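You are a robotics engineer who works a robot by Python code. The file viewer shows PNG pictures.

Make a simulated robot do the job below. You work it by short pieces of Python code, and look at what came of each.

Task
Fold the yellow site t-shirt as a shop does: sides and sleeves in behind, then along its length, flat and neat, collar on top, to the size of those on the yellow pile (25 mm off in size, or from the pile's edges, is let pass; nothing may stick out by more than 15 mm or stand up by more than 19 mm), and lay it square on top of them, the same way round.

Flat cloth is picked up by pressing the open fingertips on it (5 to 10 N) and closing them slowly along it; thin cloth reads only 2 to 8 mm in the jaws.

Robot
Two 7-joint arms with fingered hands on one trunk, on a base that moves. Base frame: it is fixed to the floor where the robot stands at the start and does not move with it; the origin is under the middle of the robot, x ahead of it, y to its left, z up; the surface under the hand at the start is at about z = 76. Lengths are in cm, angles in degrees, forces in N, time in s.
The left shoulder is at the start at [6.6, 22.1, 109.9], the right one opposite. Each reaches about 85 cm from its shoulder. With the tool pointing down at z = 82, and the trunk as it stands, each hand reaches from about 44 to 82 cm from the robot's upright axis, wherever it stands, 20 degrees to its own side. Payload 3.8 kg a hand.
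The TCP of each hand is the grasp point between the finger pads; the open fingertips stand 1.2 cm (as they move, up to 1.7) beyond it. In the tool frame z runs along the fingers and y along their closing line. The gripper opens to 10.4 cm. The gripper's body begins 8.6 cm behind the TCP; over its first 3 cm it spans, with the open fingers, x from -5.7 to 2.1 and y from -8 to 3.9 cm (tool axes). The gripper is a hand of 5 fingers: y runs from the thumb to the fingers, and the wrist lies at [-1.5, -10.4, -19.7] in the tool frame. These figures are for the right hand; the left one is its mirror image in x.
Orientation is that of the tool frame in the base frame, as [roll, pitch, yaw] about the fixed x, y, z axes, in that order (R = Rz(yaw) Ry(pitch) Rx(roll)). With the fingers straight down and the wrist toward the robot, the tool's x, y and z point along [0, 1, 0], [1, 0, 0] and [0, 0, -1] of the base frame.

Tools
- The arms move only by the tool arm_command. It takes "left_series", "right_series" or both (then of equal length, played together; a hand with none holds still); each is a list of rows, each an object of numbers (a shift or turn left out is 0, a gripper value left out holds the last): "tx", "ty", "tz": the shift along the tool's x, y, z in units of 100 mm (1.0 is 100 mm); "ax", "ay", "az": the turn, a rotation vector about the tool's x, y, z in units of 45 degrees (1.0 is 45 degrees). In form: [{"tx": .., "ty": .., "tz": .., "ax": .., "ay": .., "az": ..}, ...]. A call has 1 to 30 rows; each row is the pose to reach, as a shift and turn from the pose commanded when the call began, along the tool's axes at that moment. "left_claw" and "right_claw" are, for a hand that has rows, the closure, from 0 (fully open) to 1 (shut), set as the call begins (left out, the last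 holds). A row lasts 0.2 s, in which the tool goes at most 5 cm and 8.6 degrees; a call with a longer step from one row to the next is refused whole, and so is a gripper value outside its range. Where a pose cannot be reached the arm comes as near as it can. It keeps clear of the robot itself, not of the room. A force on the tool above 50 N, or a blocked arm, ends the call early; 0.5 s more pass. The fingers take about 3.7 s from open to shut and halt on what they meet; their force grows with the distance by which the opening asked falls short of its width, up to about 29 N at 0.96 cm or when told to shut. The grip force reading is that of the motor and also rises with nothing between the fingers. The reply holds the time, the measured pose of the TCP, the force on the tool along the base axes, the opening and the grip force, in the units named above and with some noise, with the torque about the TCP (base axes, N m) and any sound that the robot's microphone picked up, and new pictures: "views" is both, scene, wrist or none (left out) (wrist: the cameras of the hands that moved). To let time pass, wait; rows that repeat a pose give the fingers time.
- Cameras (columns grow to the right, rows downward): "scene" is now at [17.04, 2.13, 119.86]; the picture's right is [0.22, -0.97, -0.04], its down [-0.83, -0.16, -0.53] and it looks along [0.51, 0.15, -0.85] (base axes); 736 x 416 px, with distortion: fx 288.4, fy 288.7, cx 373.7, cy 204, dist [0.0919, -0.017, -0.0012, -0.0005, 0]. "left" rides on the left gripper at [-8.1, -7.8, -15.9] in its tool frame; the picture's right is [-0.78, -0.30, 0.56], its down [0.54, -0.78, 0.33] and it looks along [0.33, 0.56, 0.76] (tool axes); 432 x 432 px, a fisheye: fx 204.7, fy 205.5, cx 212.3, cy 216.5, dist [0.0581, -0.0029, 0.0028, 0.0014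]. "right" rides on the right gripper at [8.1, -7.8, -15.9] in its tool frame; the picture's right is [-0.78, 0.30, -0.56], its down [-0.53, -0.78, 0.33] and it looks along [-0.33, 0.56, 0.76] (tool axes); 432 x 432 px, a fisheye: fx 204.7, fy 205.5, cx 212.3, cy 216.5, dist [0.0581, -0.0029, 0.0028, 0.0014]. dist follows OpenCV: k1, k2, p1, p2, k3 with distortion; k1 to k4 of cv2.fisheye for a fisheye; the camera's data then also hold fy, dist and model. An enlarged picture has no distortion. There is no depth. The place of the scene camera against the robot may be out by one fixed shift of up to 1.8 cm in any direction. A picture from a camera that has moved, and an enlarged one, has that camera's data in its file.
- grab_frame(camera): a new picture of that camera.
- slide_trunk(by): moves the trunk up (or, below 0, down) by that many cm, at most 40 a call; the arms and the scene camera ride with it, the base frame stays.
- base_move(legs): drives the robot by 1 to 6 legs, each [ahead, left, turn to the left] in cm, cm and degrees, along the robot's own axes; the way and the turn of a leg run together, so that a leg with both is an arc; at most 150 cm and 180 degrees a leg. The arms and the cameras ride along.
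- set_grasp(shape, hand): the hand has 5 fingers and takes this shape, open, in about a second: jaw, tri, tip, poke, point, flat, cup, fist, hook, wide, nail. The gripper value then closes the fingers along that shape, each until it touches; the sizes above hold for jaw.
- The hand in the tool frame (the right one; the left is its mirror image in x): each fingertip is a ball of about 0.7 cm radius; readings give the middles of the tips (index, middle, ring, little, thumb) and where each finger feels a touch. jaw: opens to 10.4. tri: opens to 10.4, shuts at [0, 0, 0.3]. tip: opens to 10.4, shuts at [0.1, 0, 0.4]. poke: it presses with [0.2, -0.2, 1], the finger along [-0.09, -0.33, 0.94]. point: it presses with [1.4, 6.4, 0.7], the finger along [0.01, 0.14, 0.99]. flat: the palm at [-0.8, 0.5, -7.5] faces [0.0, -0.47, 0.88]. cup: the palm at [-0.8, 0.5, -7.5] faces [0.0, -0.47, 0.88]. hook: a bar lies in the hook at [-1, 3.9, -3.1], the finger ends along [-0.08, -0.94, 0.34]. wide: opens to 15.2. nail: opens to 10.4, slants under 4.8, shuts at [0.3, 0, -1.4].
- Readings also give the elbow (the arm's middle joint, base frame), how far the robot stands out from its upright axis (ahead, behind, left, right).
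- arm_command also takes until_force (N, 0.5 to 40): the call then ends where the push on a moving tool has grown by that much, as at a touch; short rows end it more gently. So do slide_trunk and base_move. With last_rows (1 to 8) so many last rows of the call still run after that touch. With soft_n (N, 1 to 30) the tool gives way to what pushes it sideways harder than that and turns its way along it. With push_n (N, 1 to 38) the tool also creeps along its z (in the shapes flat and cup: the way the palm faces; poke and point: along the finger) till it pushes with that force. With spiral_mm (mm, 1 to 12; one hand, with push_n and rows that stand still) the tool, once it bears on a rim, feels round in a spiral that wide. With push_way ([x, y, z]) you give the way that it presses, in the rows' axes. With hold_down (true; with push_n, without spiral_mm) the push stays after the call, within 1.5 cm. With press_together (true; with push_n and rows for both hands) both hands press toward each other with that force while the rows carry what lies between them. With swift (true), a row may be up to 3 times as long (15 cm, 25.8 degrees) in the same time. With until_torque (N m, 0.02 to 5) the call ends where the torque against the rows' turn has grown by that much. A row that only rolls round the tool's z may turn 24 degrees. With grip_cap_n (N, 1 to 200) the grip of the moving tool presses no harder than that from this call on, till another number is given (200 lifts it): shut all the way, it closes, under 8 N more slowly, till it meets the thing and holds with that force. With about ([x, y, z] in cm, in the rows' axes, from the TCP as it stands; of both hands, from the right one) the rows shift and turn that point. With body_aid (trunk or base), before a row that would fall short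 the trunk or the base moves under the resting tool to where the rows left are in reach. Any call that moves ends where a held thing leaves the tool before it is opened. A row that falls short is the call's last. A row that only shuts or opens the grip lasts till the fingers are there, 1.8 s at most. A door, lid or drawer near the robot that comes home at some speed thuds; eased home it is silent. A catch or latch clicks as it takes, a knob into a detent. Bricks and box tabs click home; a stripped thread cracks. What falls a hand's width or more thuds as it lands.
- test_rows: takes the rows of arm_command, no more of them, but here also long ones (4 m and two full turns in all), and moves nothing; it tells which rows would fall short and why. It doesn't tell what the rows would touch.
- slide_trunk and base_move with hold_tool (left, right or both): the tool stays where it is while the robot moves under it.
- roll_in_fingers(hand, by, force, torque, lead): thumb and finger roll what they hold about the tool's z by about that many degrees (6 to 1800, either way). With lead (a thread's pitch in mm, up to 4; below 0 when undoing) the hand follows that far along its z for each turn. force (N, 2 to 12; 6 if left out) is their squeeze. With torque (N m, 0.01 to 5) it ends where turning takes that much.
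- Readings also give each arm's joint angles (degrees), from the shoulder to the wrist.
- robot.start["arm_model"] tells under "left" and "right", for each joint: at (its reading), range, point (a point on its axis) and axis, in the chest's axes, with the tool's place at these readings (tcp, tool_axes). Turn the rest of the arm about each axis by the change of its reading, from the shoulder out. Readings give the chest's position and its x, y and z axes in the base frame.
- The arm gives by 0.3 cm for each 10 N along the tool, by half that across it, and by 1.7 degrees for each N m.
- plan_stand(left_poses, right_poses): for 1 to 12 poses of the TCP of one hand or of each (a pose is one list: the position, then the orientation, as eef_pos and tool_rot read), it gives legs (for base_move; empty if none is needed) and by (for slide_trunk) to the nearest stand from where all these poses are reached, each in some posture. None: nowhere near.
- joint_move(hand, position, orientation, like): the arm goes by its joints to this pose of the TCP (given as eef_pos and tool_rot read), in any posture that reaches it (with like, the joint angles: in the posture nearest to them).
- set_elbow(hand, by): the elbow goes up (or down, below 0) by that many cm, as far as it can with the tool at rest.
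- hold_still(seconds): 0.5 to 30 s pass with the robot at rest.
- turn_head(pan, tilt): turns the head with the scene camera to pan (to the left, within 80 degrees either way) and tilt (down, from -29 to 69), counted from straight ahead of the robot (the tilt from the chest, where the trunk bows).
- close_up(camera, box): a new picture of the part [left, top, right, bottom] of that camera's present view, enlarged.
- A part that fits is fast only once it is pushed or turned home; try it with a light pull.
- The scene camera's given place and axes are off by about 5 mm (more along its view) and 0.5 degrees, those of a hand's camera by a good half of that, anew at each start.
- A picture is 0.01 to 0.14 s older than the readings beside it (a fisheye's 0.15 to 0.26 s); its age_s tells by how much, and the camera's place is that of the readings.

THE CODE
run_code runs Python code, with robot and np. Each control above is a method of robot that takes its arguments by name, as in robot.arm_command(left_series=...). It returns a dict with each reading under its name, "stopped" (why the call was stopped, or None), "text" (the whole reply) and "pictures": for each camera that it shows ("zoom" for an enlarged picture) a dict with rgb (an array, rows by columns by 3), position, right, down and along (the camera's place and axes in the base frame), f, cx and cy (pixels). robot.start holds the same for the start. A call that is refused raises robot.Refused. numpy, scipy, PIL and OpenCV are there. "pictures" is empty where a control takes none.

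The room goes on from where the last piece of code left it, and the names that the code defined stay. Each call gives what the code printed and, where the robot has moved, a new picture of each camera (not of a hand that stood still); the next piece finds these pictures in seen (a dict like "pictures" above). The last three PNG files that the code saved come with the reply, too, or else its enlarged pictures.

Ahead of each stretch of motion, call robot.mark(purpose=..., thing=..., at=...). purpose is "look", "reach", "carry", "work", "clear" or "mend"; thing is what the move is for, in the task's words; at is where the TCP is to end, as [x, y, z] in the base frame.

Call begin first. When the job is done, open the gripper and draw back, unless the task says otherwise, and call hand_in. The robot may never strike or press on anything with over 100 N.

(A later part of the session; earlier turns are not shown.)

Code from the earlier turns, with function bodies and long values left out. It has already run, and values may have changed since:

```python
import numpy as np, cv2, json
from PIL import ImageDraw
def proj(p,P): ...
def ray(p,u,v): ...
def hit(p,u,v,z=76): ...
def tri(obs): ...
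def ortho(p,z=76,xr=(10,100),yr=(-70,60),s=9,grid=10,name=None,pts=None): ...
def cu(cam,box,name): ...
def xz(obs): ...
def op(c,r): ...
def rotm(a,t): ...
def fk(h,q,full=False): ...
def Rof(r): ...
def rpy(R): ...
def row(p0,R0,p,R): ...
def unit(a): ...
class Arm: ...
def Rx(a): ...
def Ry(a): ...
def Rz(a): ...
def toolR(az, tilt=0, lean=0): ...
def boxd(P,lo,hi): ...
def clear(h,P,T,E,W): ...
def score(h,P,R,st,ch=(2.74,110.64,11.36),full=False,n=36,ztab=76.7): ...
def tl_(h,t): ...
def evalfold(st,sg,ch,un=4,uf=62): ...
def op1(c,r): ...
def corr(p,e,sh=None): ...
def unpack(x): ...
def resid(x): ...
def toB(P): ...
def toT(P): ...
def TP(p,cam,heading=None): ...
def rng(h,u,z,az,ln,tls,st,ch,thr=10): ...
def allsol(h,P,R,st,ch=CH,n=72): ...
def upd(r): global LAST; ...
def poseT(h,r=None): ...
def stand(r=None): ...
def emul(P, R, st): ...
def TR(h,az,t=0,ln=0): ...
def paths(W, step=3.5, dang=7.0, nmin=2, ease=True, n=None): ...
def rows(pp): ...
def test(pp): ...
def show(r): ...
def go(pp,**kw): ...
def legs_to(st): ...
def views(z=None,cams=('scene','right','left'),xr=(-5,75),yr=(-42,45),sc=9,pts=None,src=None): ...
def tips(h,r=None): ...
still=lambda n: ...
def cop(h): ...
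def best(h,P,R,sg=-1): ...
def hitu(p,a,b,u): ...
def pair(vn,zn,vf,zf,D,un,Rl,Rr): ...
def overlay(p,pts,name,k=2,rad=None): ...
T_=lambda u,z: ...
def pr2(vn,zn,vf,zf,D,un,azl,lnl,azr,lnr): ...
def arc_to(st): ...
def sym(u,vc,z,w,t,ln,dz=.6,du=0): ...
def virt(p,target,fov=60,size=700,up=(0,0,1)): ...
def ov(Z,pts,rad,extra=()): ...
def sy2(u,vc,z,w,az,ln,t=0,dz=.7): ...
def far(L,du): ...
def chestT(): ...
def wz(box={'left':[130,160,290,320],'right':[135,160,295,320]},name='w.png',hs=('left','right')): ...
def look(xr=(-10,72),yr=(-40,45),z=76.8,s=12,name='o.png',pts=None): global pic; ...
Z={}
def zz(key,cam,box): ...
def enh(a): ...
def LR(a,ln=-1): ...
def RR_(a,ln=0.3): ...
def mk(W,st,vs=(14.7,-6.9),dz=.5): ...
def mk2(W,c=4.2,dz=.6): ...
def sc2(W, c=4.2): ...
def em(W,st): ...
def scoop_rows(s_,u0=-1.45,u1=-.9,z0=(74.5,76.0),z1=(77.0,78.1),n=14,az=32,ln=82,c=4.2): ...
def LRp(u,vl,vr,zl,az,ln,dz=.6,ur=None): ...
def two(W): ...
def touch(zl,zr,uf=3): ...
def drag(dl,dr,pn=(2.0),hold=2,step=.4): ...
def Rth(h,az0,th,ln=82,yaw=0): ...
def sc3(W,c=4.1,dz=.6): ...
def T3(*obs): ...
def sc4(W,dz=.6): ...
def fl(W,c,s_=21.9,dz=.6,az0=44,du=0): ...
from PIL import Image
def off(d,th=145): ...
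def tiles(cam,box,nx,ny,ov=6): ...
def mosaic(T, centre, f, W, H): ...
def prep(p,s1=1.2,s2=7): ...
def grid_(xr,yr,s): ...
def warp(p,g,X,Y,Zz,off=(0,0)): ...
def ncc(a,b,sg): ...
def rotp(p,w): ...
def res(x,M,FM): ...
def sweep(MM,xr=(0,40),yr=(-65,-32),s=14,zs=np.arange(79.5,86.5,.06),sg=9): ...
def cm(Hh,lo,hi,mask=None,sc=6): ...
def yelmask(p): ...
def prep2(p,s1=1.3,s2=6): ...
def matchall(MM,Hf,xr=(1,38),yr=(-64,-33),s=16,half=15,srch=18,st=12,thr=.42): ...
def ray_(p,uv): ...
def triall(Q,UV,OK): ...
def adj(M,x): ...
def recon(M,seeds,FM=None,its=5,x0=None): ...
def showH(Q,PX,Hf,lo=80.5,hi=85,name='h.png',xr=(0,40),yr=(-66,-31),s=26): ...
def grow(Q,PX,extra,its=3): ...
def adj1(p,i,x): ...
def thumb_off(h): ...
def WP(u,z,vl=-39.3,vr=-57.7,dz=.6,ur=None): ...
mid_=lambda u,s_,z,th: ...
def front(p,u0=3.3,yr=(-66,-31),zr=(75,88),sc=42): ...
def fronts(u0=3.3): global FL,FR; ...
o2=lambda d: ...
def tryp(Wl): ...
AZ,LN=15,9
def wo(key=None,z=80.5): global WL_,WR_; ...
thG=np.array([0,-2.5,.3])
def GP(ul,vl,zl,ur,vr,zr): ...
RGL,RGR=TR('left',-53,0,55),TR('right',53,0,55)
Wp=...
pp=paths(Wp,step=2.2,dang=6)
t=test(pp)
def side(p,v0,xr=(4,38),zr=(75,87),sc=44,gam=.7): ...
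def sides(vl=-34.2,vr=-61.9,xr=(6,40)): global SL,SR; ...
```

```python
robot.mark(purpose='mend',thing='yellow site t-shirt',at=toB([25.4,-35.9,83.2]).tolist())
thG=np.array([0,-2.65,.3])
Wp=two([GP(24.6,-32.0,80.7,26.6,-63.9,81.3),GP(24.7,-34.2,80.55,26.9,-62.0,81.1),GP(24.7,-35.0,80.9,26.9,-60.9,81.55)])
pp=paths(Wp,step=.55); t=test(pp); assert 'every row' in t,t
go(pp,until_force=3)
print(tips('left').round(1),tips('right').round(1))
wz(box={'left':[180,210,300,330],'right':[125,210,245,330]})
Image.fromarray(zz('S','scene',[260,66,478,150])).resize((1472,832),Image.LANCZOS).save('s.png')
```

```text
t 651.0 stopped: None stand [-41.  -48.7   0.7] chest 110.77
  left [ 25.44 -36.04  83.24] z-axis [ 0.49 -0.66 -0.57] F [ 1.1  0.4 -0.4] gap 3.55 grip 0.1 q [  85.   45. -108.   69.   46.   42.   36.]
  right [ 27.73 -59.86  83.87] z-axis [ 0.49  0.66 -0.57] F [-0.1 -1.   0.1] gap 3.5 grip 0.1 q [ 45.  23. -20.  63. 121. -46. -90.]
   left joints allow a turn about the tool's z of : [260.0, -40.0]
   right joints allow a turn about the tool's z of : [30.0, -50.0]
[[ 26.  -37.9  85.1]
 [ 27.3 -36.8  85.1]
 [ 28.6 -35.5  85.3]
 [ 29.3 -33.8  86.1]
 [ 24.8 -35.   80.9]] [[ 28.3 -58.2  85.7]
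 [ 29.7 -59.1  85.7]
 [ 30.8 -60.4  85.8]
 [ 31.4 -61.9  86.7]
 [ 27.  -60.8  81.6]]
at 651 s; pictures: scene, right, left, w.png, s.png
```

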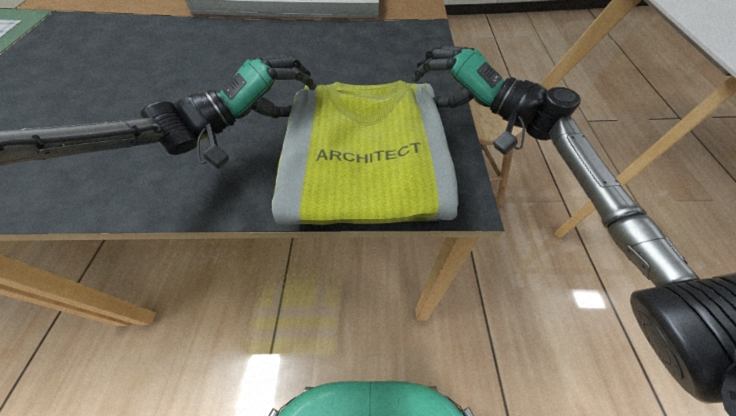

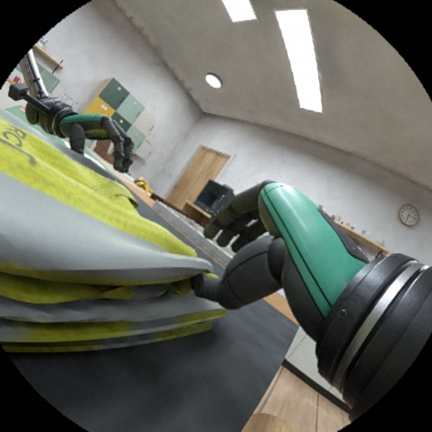

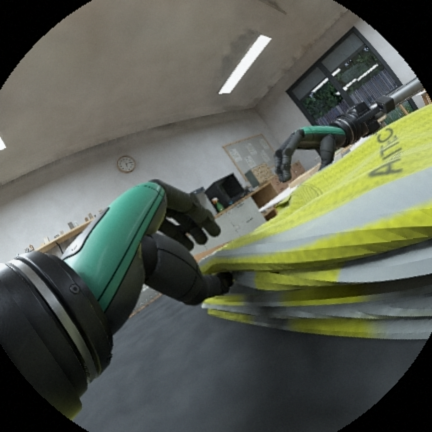

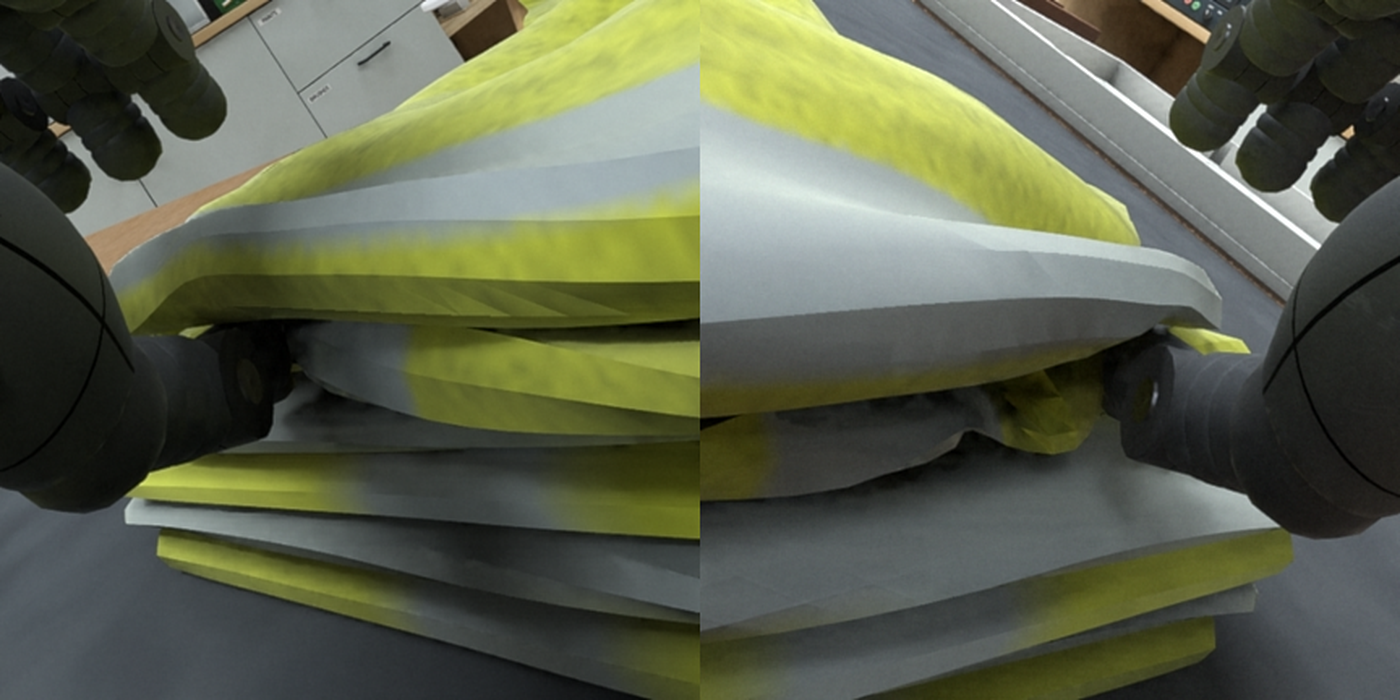

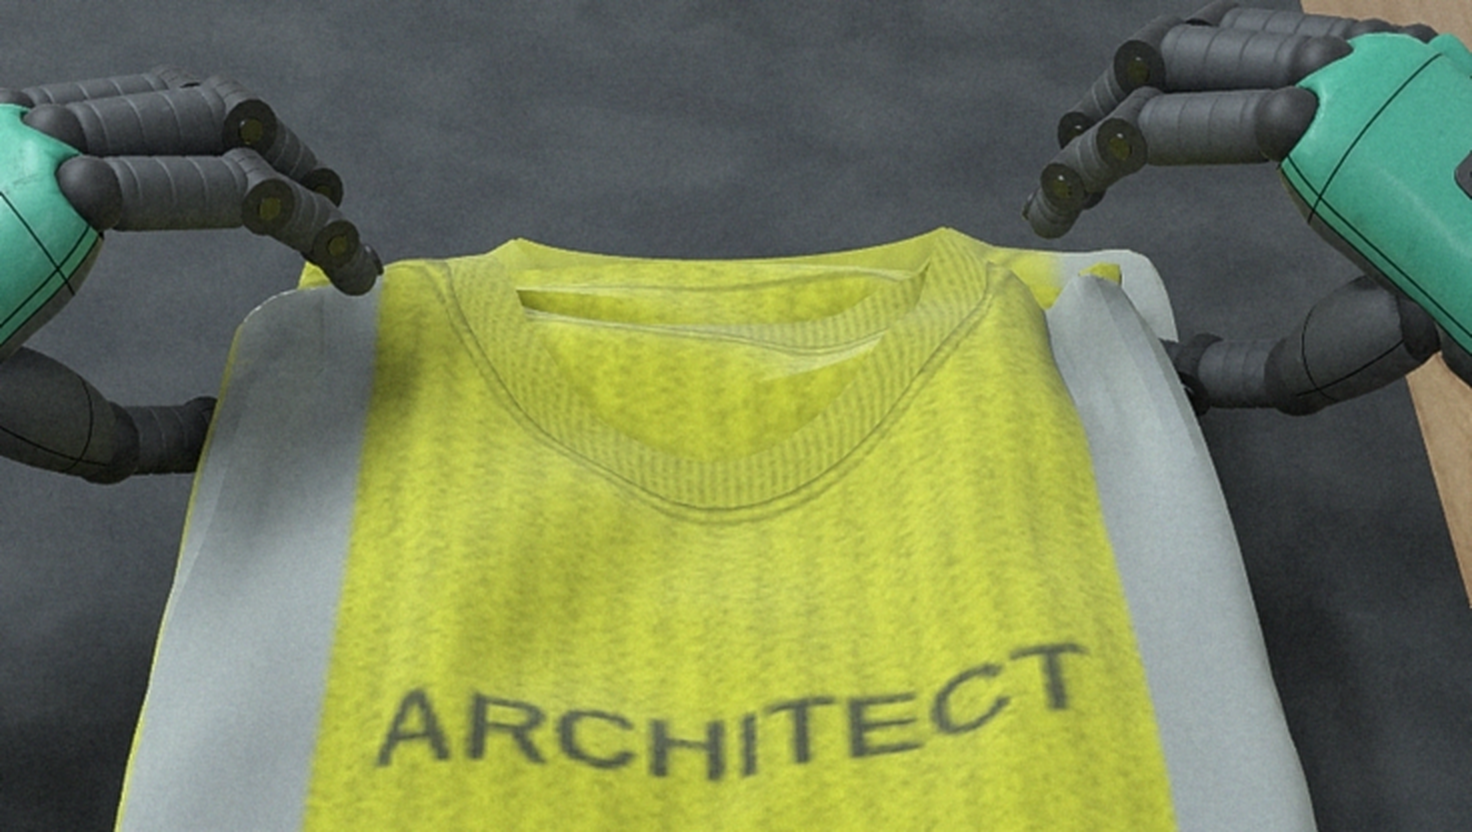

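```python
W={'left':[(poseT('left')[0]+np.array([-.3,.45,.1]),RGL)],'right':[(poseT('right')[0]+np.array([-.4,-.8,.1]),RGR)]}
pp=paths(W,n=6); pp={h:[poseT(h)]+w+[w[-1]]*2 for h,w in pp.items()}
go(pp,left_claw=1,right_claw=1,grip_cap_n=9)
print(tips('left').round(1),tips('right').round(1))
wz(box={'left':[180,210,300,330],'right':[125,210,245,330]})
Image.fromarray(zz('S','scene',[260,66,478,150])).resize((1472,832),Image.LANCZOS).save('s.png'); zz('T0','scene',[250,60,486,240]);
```

```text
t 655.0 stopped: None stand [-41.  -48.7   0.7] chest 110.78
  left [ 25.19 -35.58  83.29] z-axis [ 0.49 -0.65 -0.58] F [ 1.2 -0.1 -0.7] gap 0.0 grip 8.7 q [  86.   46. -108.   70.   46.   42.   36.]
  right [ 27.32 -60.62  83.99] z-axis [ 0.49  0.66 -0.57] F [-0.3 -0.5  0.5] gap 0.0 grip 8.8 q [ 44.  24. -19.  64. 122. -47. -90.]
   left_mean force : [1.24, -0.29, -0.67]
   right_mean force : [-0.04, -0.63, 0.31]
   left joints allow a turn about the tool's z of : [260.0, -40.0]
   right joints allow a turn about the tool's z of : [30.0, -60.0]
[[ 25.1 -36.5  83.4]
 [ 26.5 -35.5  83.6]
 [ 27.4 -33.9  83.3]
 [ 28.  -32.3  84.1]
 [ 25.1 -35.4  82.3]] [[ 27.1 -59.8  84. ]
 [ 28.6 -60.9  84. ]
 [ 29.6 -62.2  83.9]
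 [ 30.3 -63.8  84.9]
 [ 27.2 -60.9  82.8]]
at 655 s; pictures: scene, right, left, w.png, s.png
```

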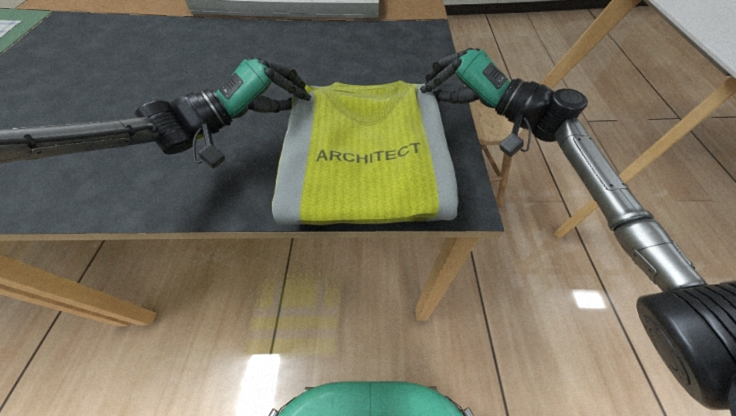

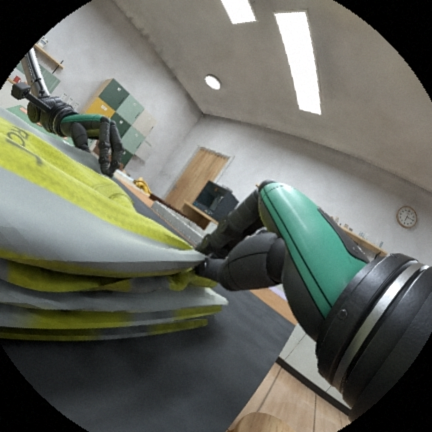

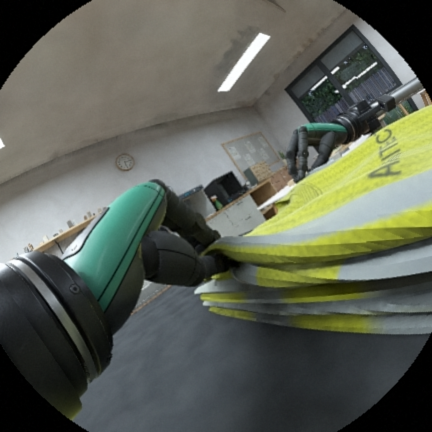

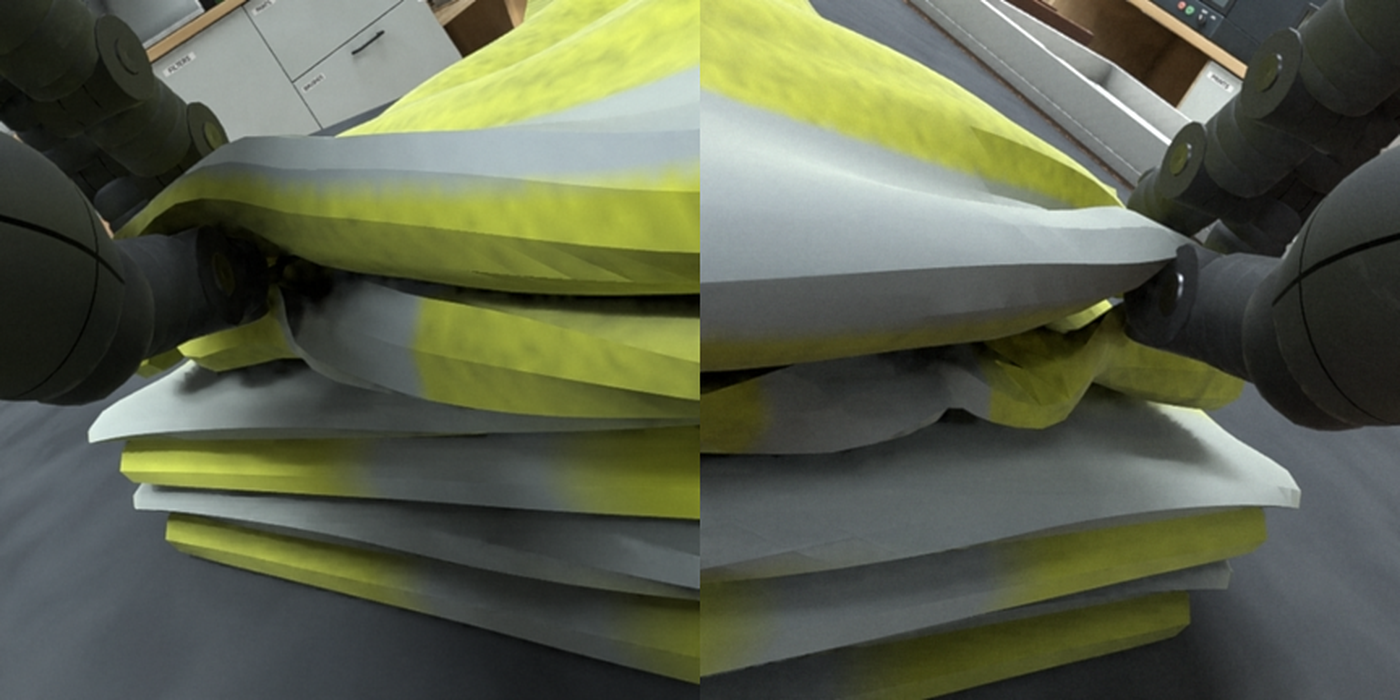

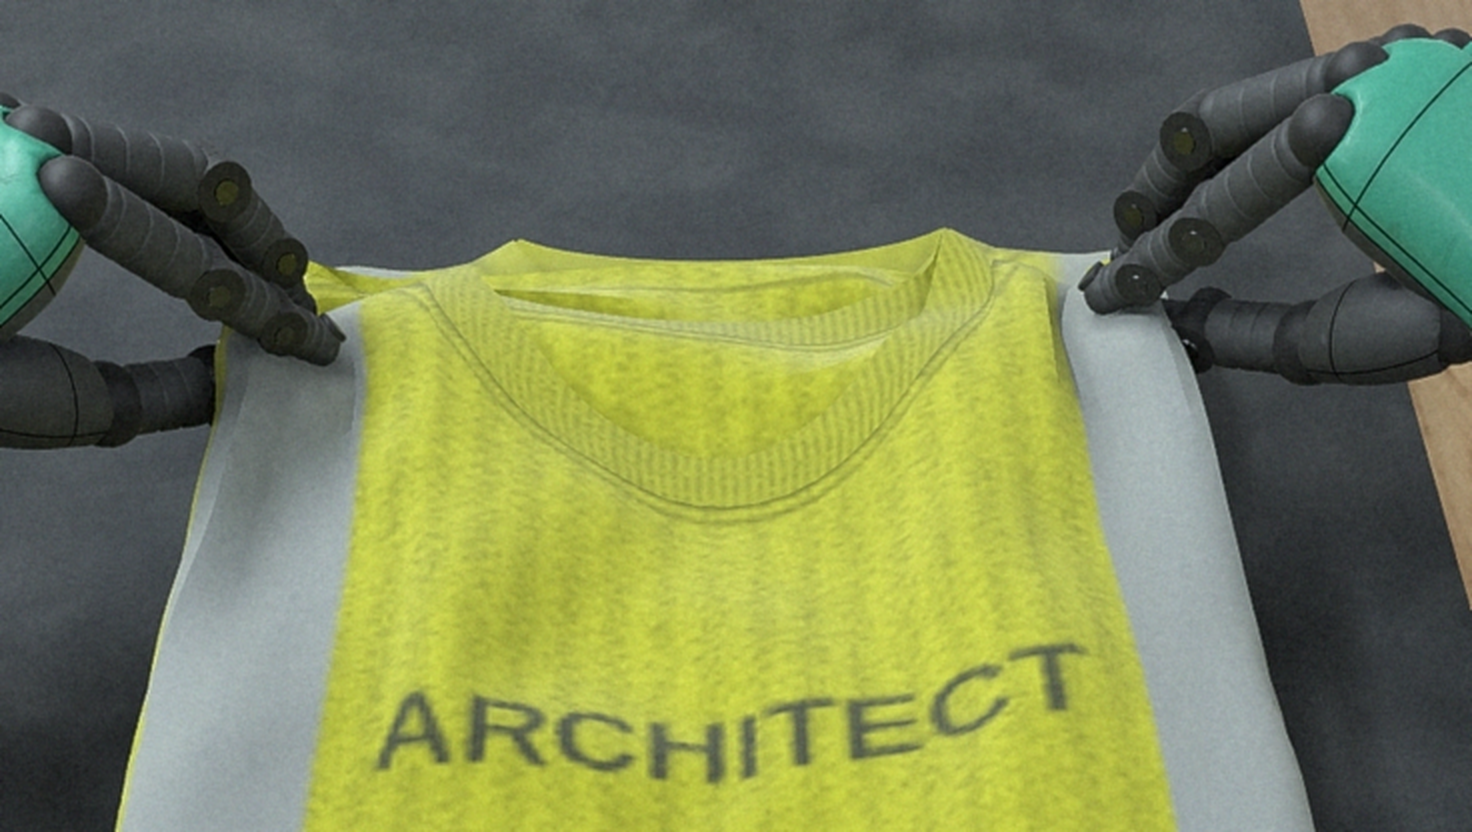

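```python
robot.mark(purpose='mend',thing='yellow site t-shirt',at=toB([27.5,-36,86.5]).tolist())
W={'left':[(np.array([25.6,-35.7,85.3]),RGL),(np.array([27.4,-36.0,86.6]),RGL)],'right':[(np.array([27.6,-61.0,86.0]),RGR),(np.array([29.0,-61.4,87.2]),RGR)]}
pp=paths(W,step=.7); t=test(pp); assert 'every row' in t,t
go(pp)
wz(box={'left':[170,190,350,370],'right':[75,190,255,370]})
Image.fromarray(zz('T1','scene',[250,50,486,240])).resize((1472,832),Image.LANCZOS).save('s.png')
Image.fromarray(np.hstack([np.array(ortho(Z[k_],z=82,xr=(-4,42),yr=(-66,-31),s=20,grid=5)) for k_ in('T0','T1')])).save('o.png')
```

```text
t 657.2 stopped: None stand [-41.  -48.7   0.7] chest 110.83
  left [ 27.35 -35.95  86.66] z-axis [ 0.5  -0.65 -0.57] F [ 0.7 -0.2 -1. ] gap 0.0 grip 9.1 q [  90.   44. -109.   68.   46.   41.   40.]
  right [ 28.93 -61.44  87.21] z-axis [ 0.5   0.65 -0.58] F [-0.3 -0.6  0.3] gap 0.0 grip 9.0 q [ 48.  24. -20.  64. 120. -47. -86.]
   left joints allow a turn about the tool's z of : [70.0, -30.0]
   right joints allow a turn about the tool's z of : [30.0, -50.0]
at 658 s; pictures: scene, right, left, w.png, s.png, o.png
```

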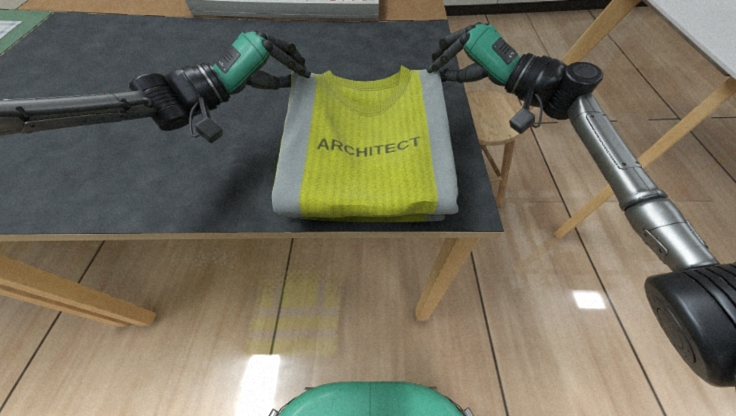

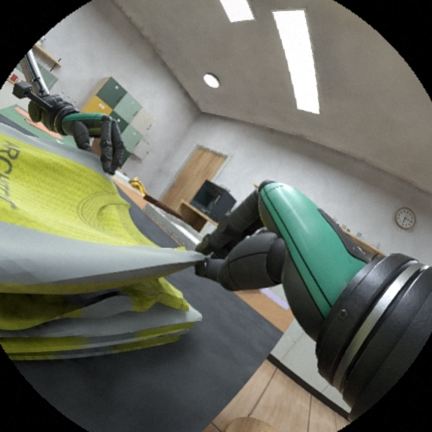

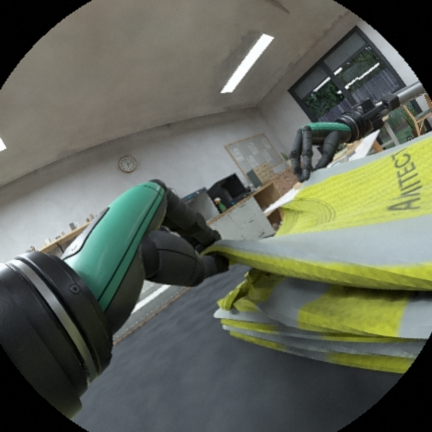

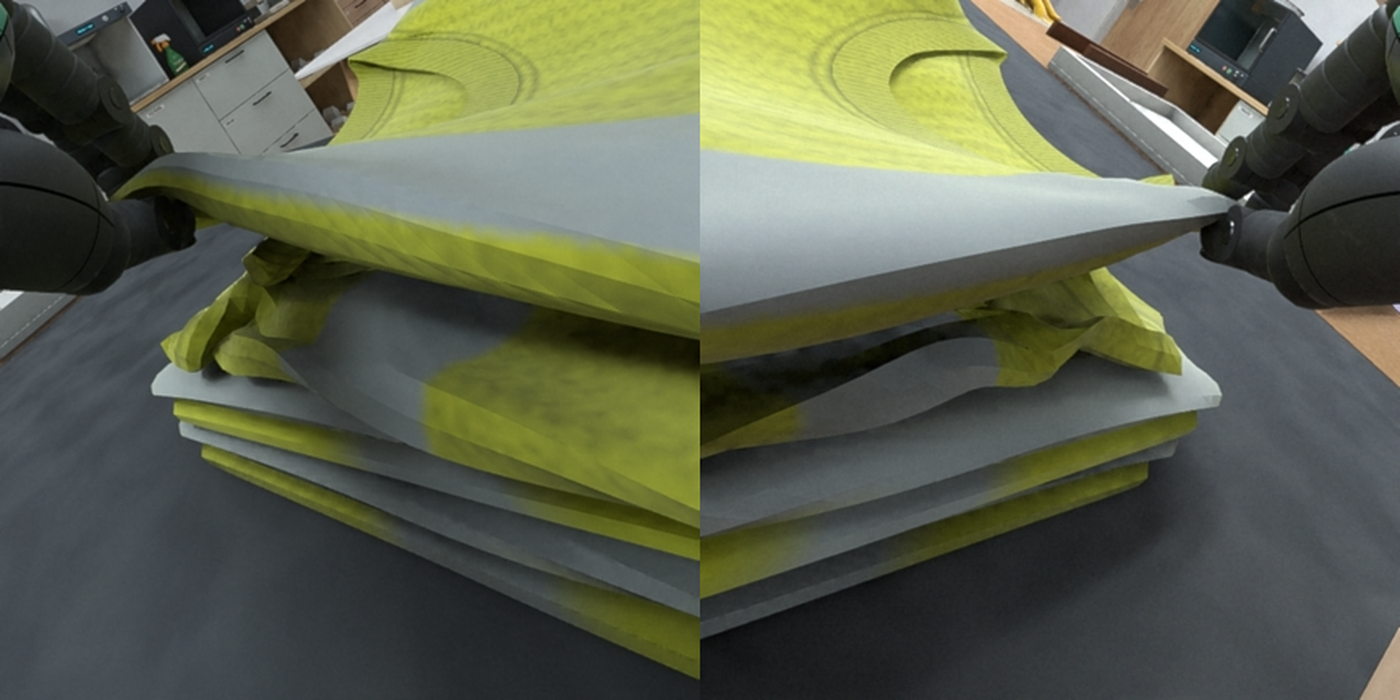

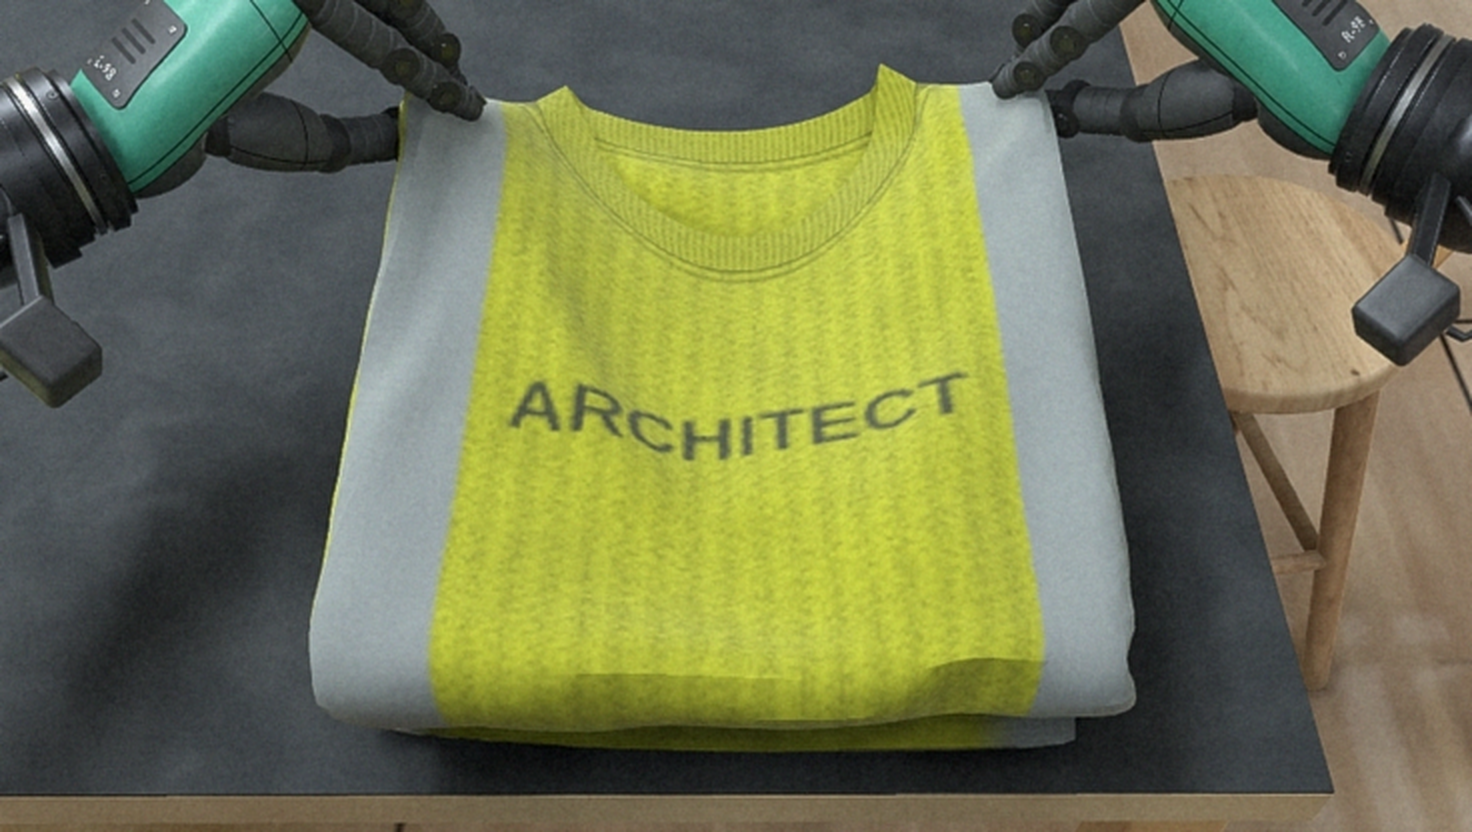

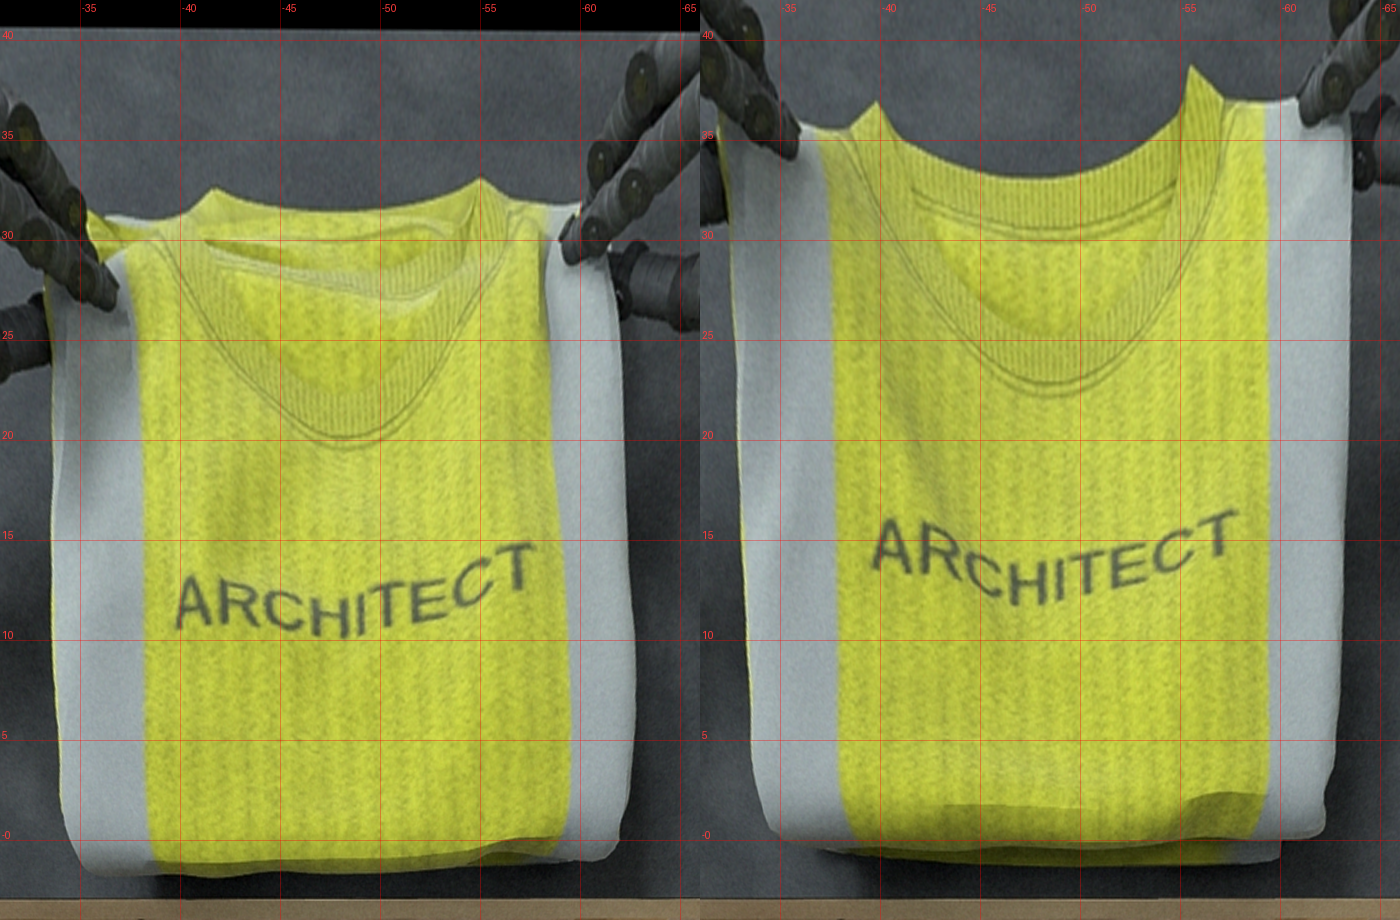

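```python
robot.mark(purpose='mend',thing='yellow site t-shirt',at=toB([31.8,-36.4,85.5]).tolist())
W={'left':[(np.array([30,-36.3,86.6]),RGL),(np.array([31.7,-36.45,85.6]),RGL)],'right':[(np.array([31.0,-61.6,87.2]),RGR),(np.array([32.3,-61.7,86.2]),RGR)]}
pp=paths(W,step=.6); t=test(pp); assert 'every row' in t,t
go(pp)
wz(box={'left':[170,190,350,370],'right':[75,190,255,370]})
Image.fromarray(zz('T2','scene',[250,50,486,240])).resize((1472,832),Image.LANCZOS).save('s.png')
Image.fromarray(np.hstack([np.array(ortho(Z[k_],z=82,xr=(-4,42),yr=(-66,-31),s=20,grid=5)) for k_ in('T1','T2')])).save('o.png')
```

```text
t 659.9 stopped: None stand [-41.  -48.7   0.7] chest 110.83
  left [ 31.68 -36.47  85.53] z-axis [ 0.5  -0.65 -0.57] F [ 0.5 -0.1 -0.5] gap 0.0 grip 9.3 q [  88.   32. -110.   47.   43.   47.   48.]
  right [ 32.28 -61.71  86.18] z-axis [ 0.49  0.65 -0.57] F [-0.2 -0.5  0.4] gap 0.0 grip 9.4 q [ 57.  19. -19.  46. 120. -52. -93.]
   left joints allow a turn about the tool's z of : [20.0, -40.0]
   right joints allow a turn about the tool's z of : [30.0, -10.0]
at 660 s; pictures: scene, right, left, w.png, s.png, o.png
```

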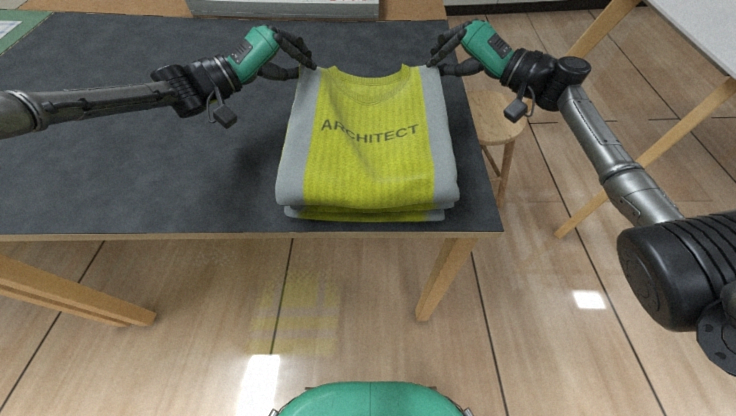

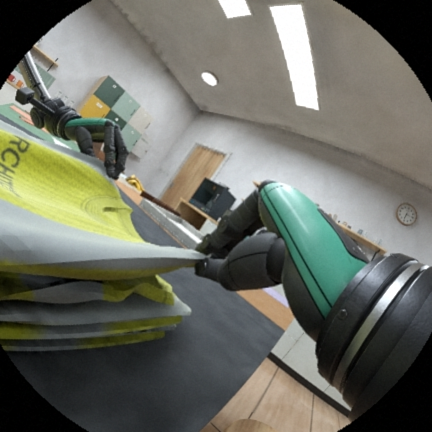

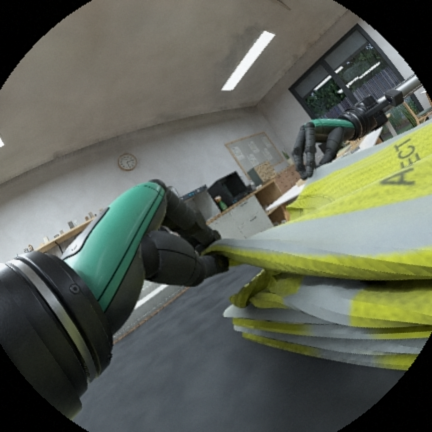

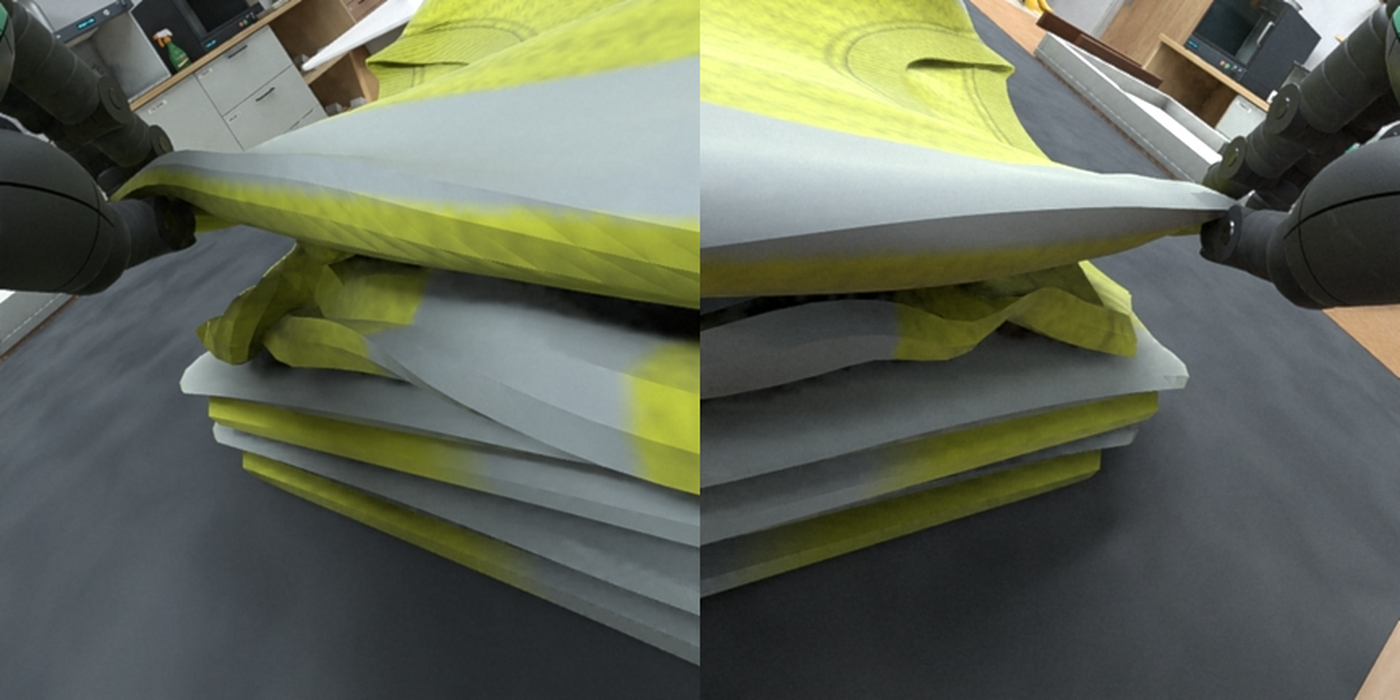

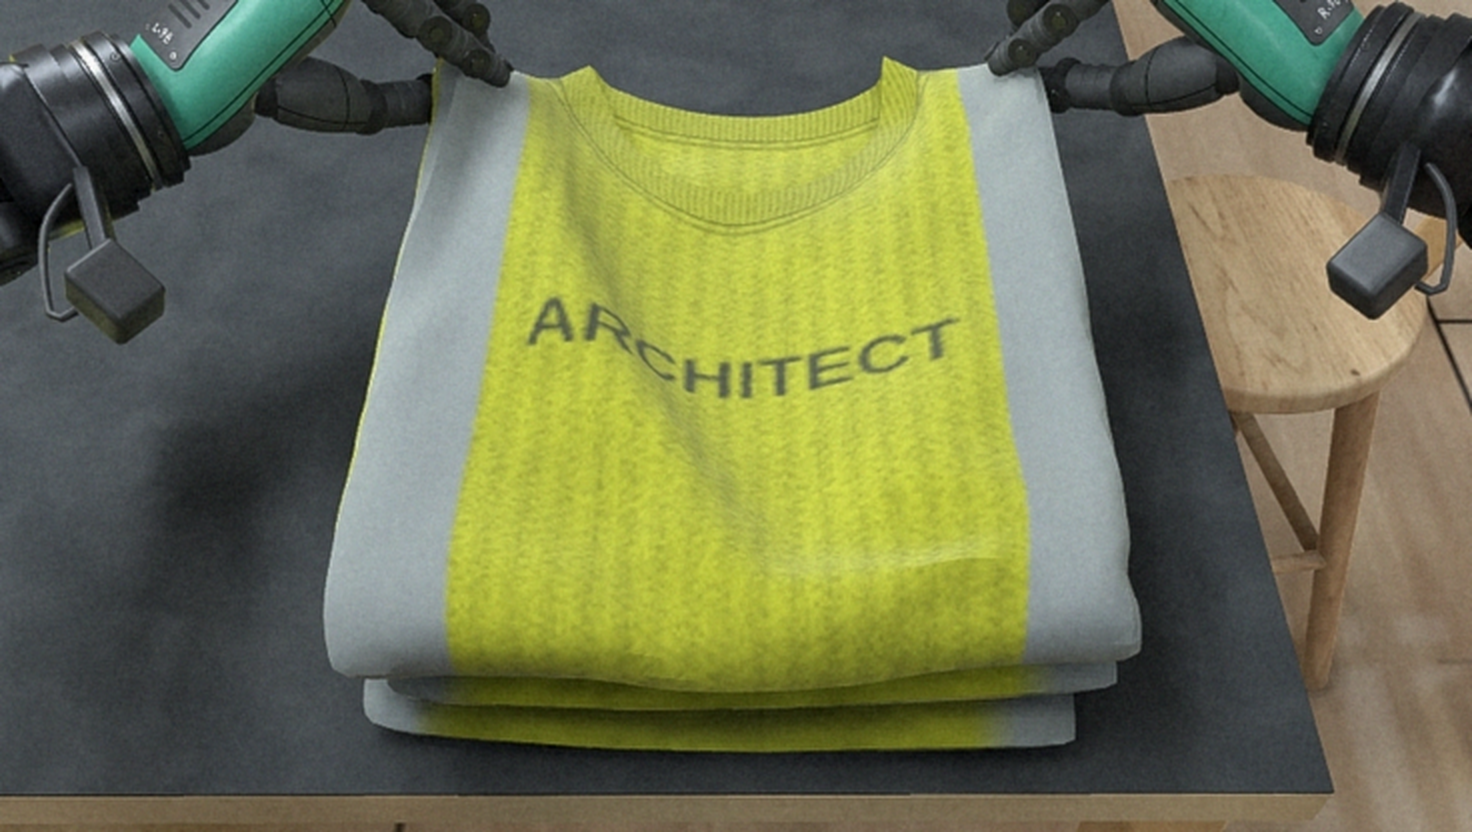

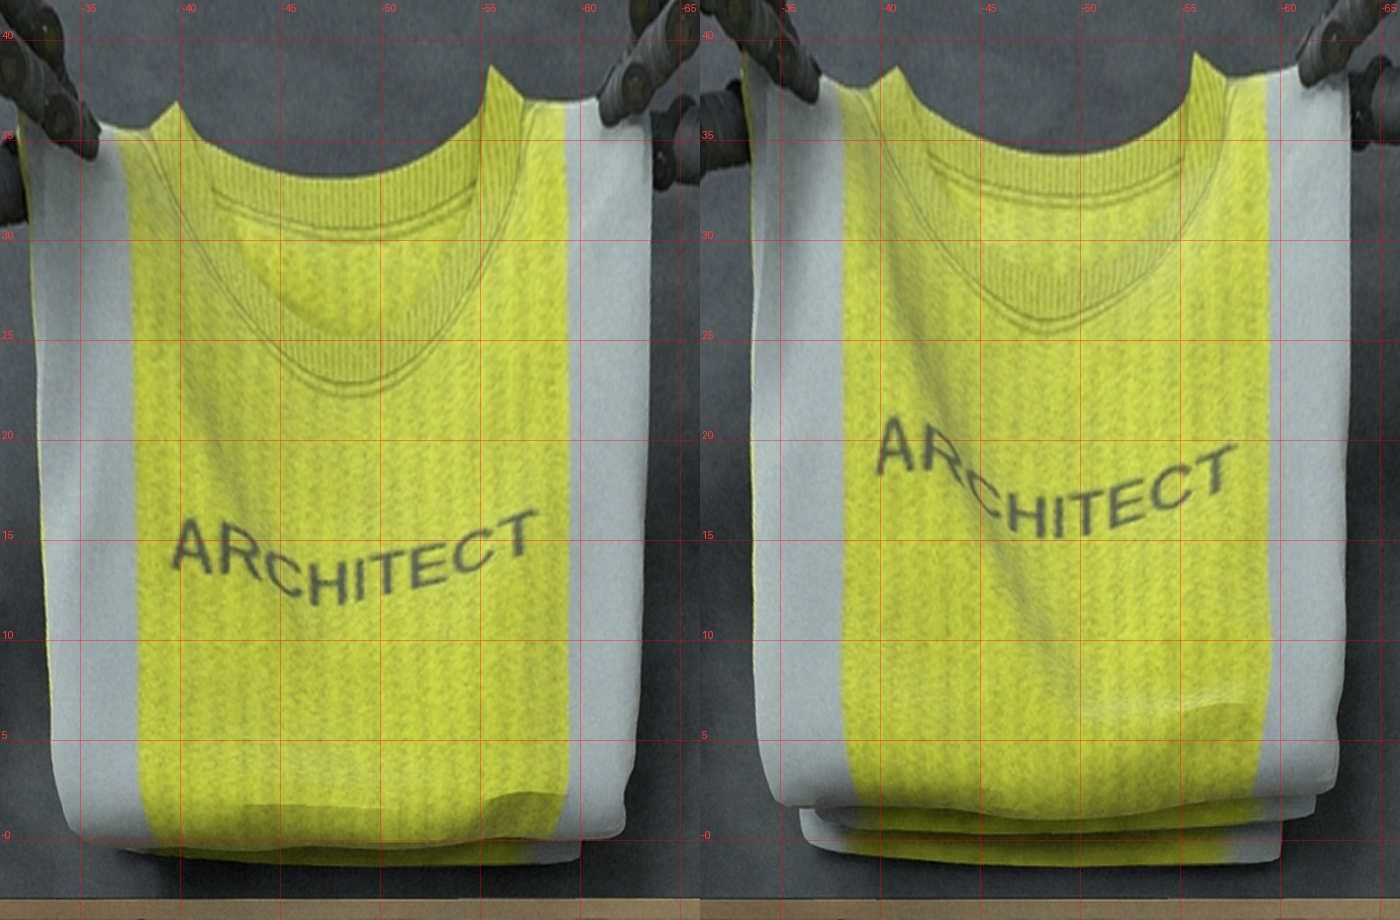

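```python
robot.mark(purpose='mend',thing='yellow site t-shirt',at=toB([32.7,-36.3,82.9]).tolist())
W={'left':[(np.array([32.4,-36.4,84.4]),RGL),(np.array([32.7,-36.3,82.9]),RGL)],'right':[(np.array([32.9,-61.7,85.0]),RGR),(np.array([33.2,-61.7,83.4]),RGR)]}
pp=paths(W,step=.6); t=test(pp); assert 'every row' in t,t
go(pp,until_force=4)
wz(box={'left':[170,190,350,370],'right':[75,190,255,370]})
Image.fromarray(zz('T3','scene',[250,50,486,240])).resize((1472,832),Image.LANCZOS).save('s.png')
Image.fromarray(np.hstack([np.array(ortho(Z[k_],z=82,xr=(-4,42),yr=(-66,-31),s=20,grid=5)) for k_ in('T2','T3')])).save('o.png')
```

```text
t 662.5 stopped: None stand [-41.  -48.7   0.7] chest 110.83
  left [ 32.77 -36.3   83.01] z-axis [ 0.49 -0.66 -0.57] F [ 0.5 -0.3 -0.3] gap 0.0 grip 9.5 q [  83.   24. -111.   32.   42.   54.   52.]
  right [ 33.26 -61.67  83.46] z-axis [ 0.49  0.66 -0.57] F [-0.2 -0.7  0.6] gap 0.0 grip 9.3 q [  63.   14.  -17.   30.  121.  -58. -103.]
   left joints allow a turn about the tool's z of : [0.0, -40.0]
   right joints allow a turn about the tool's z of : [40.0, 0.0]
at 663 s; pictures: scene, right, left, w.png, s.png, o.png
```

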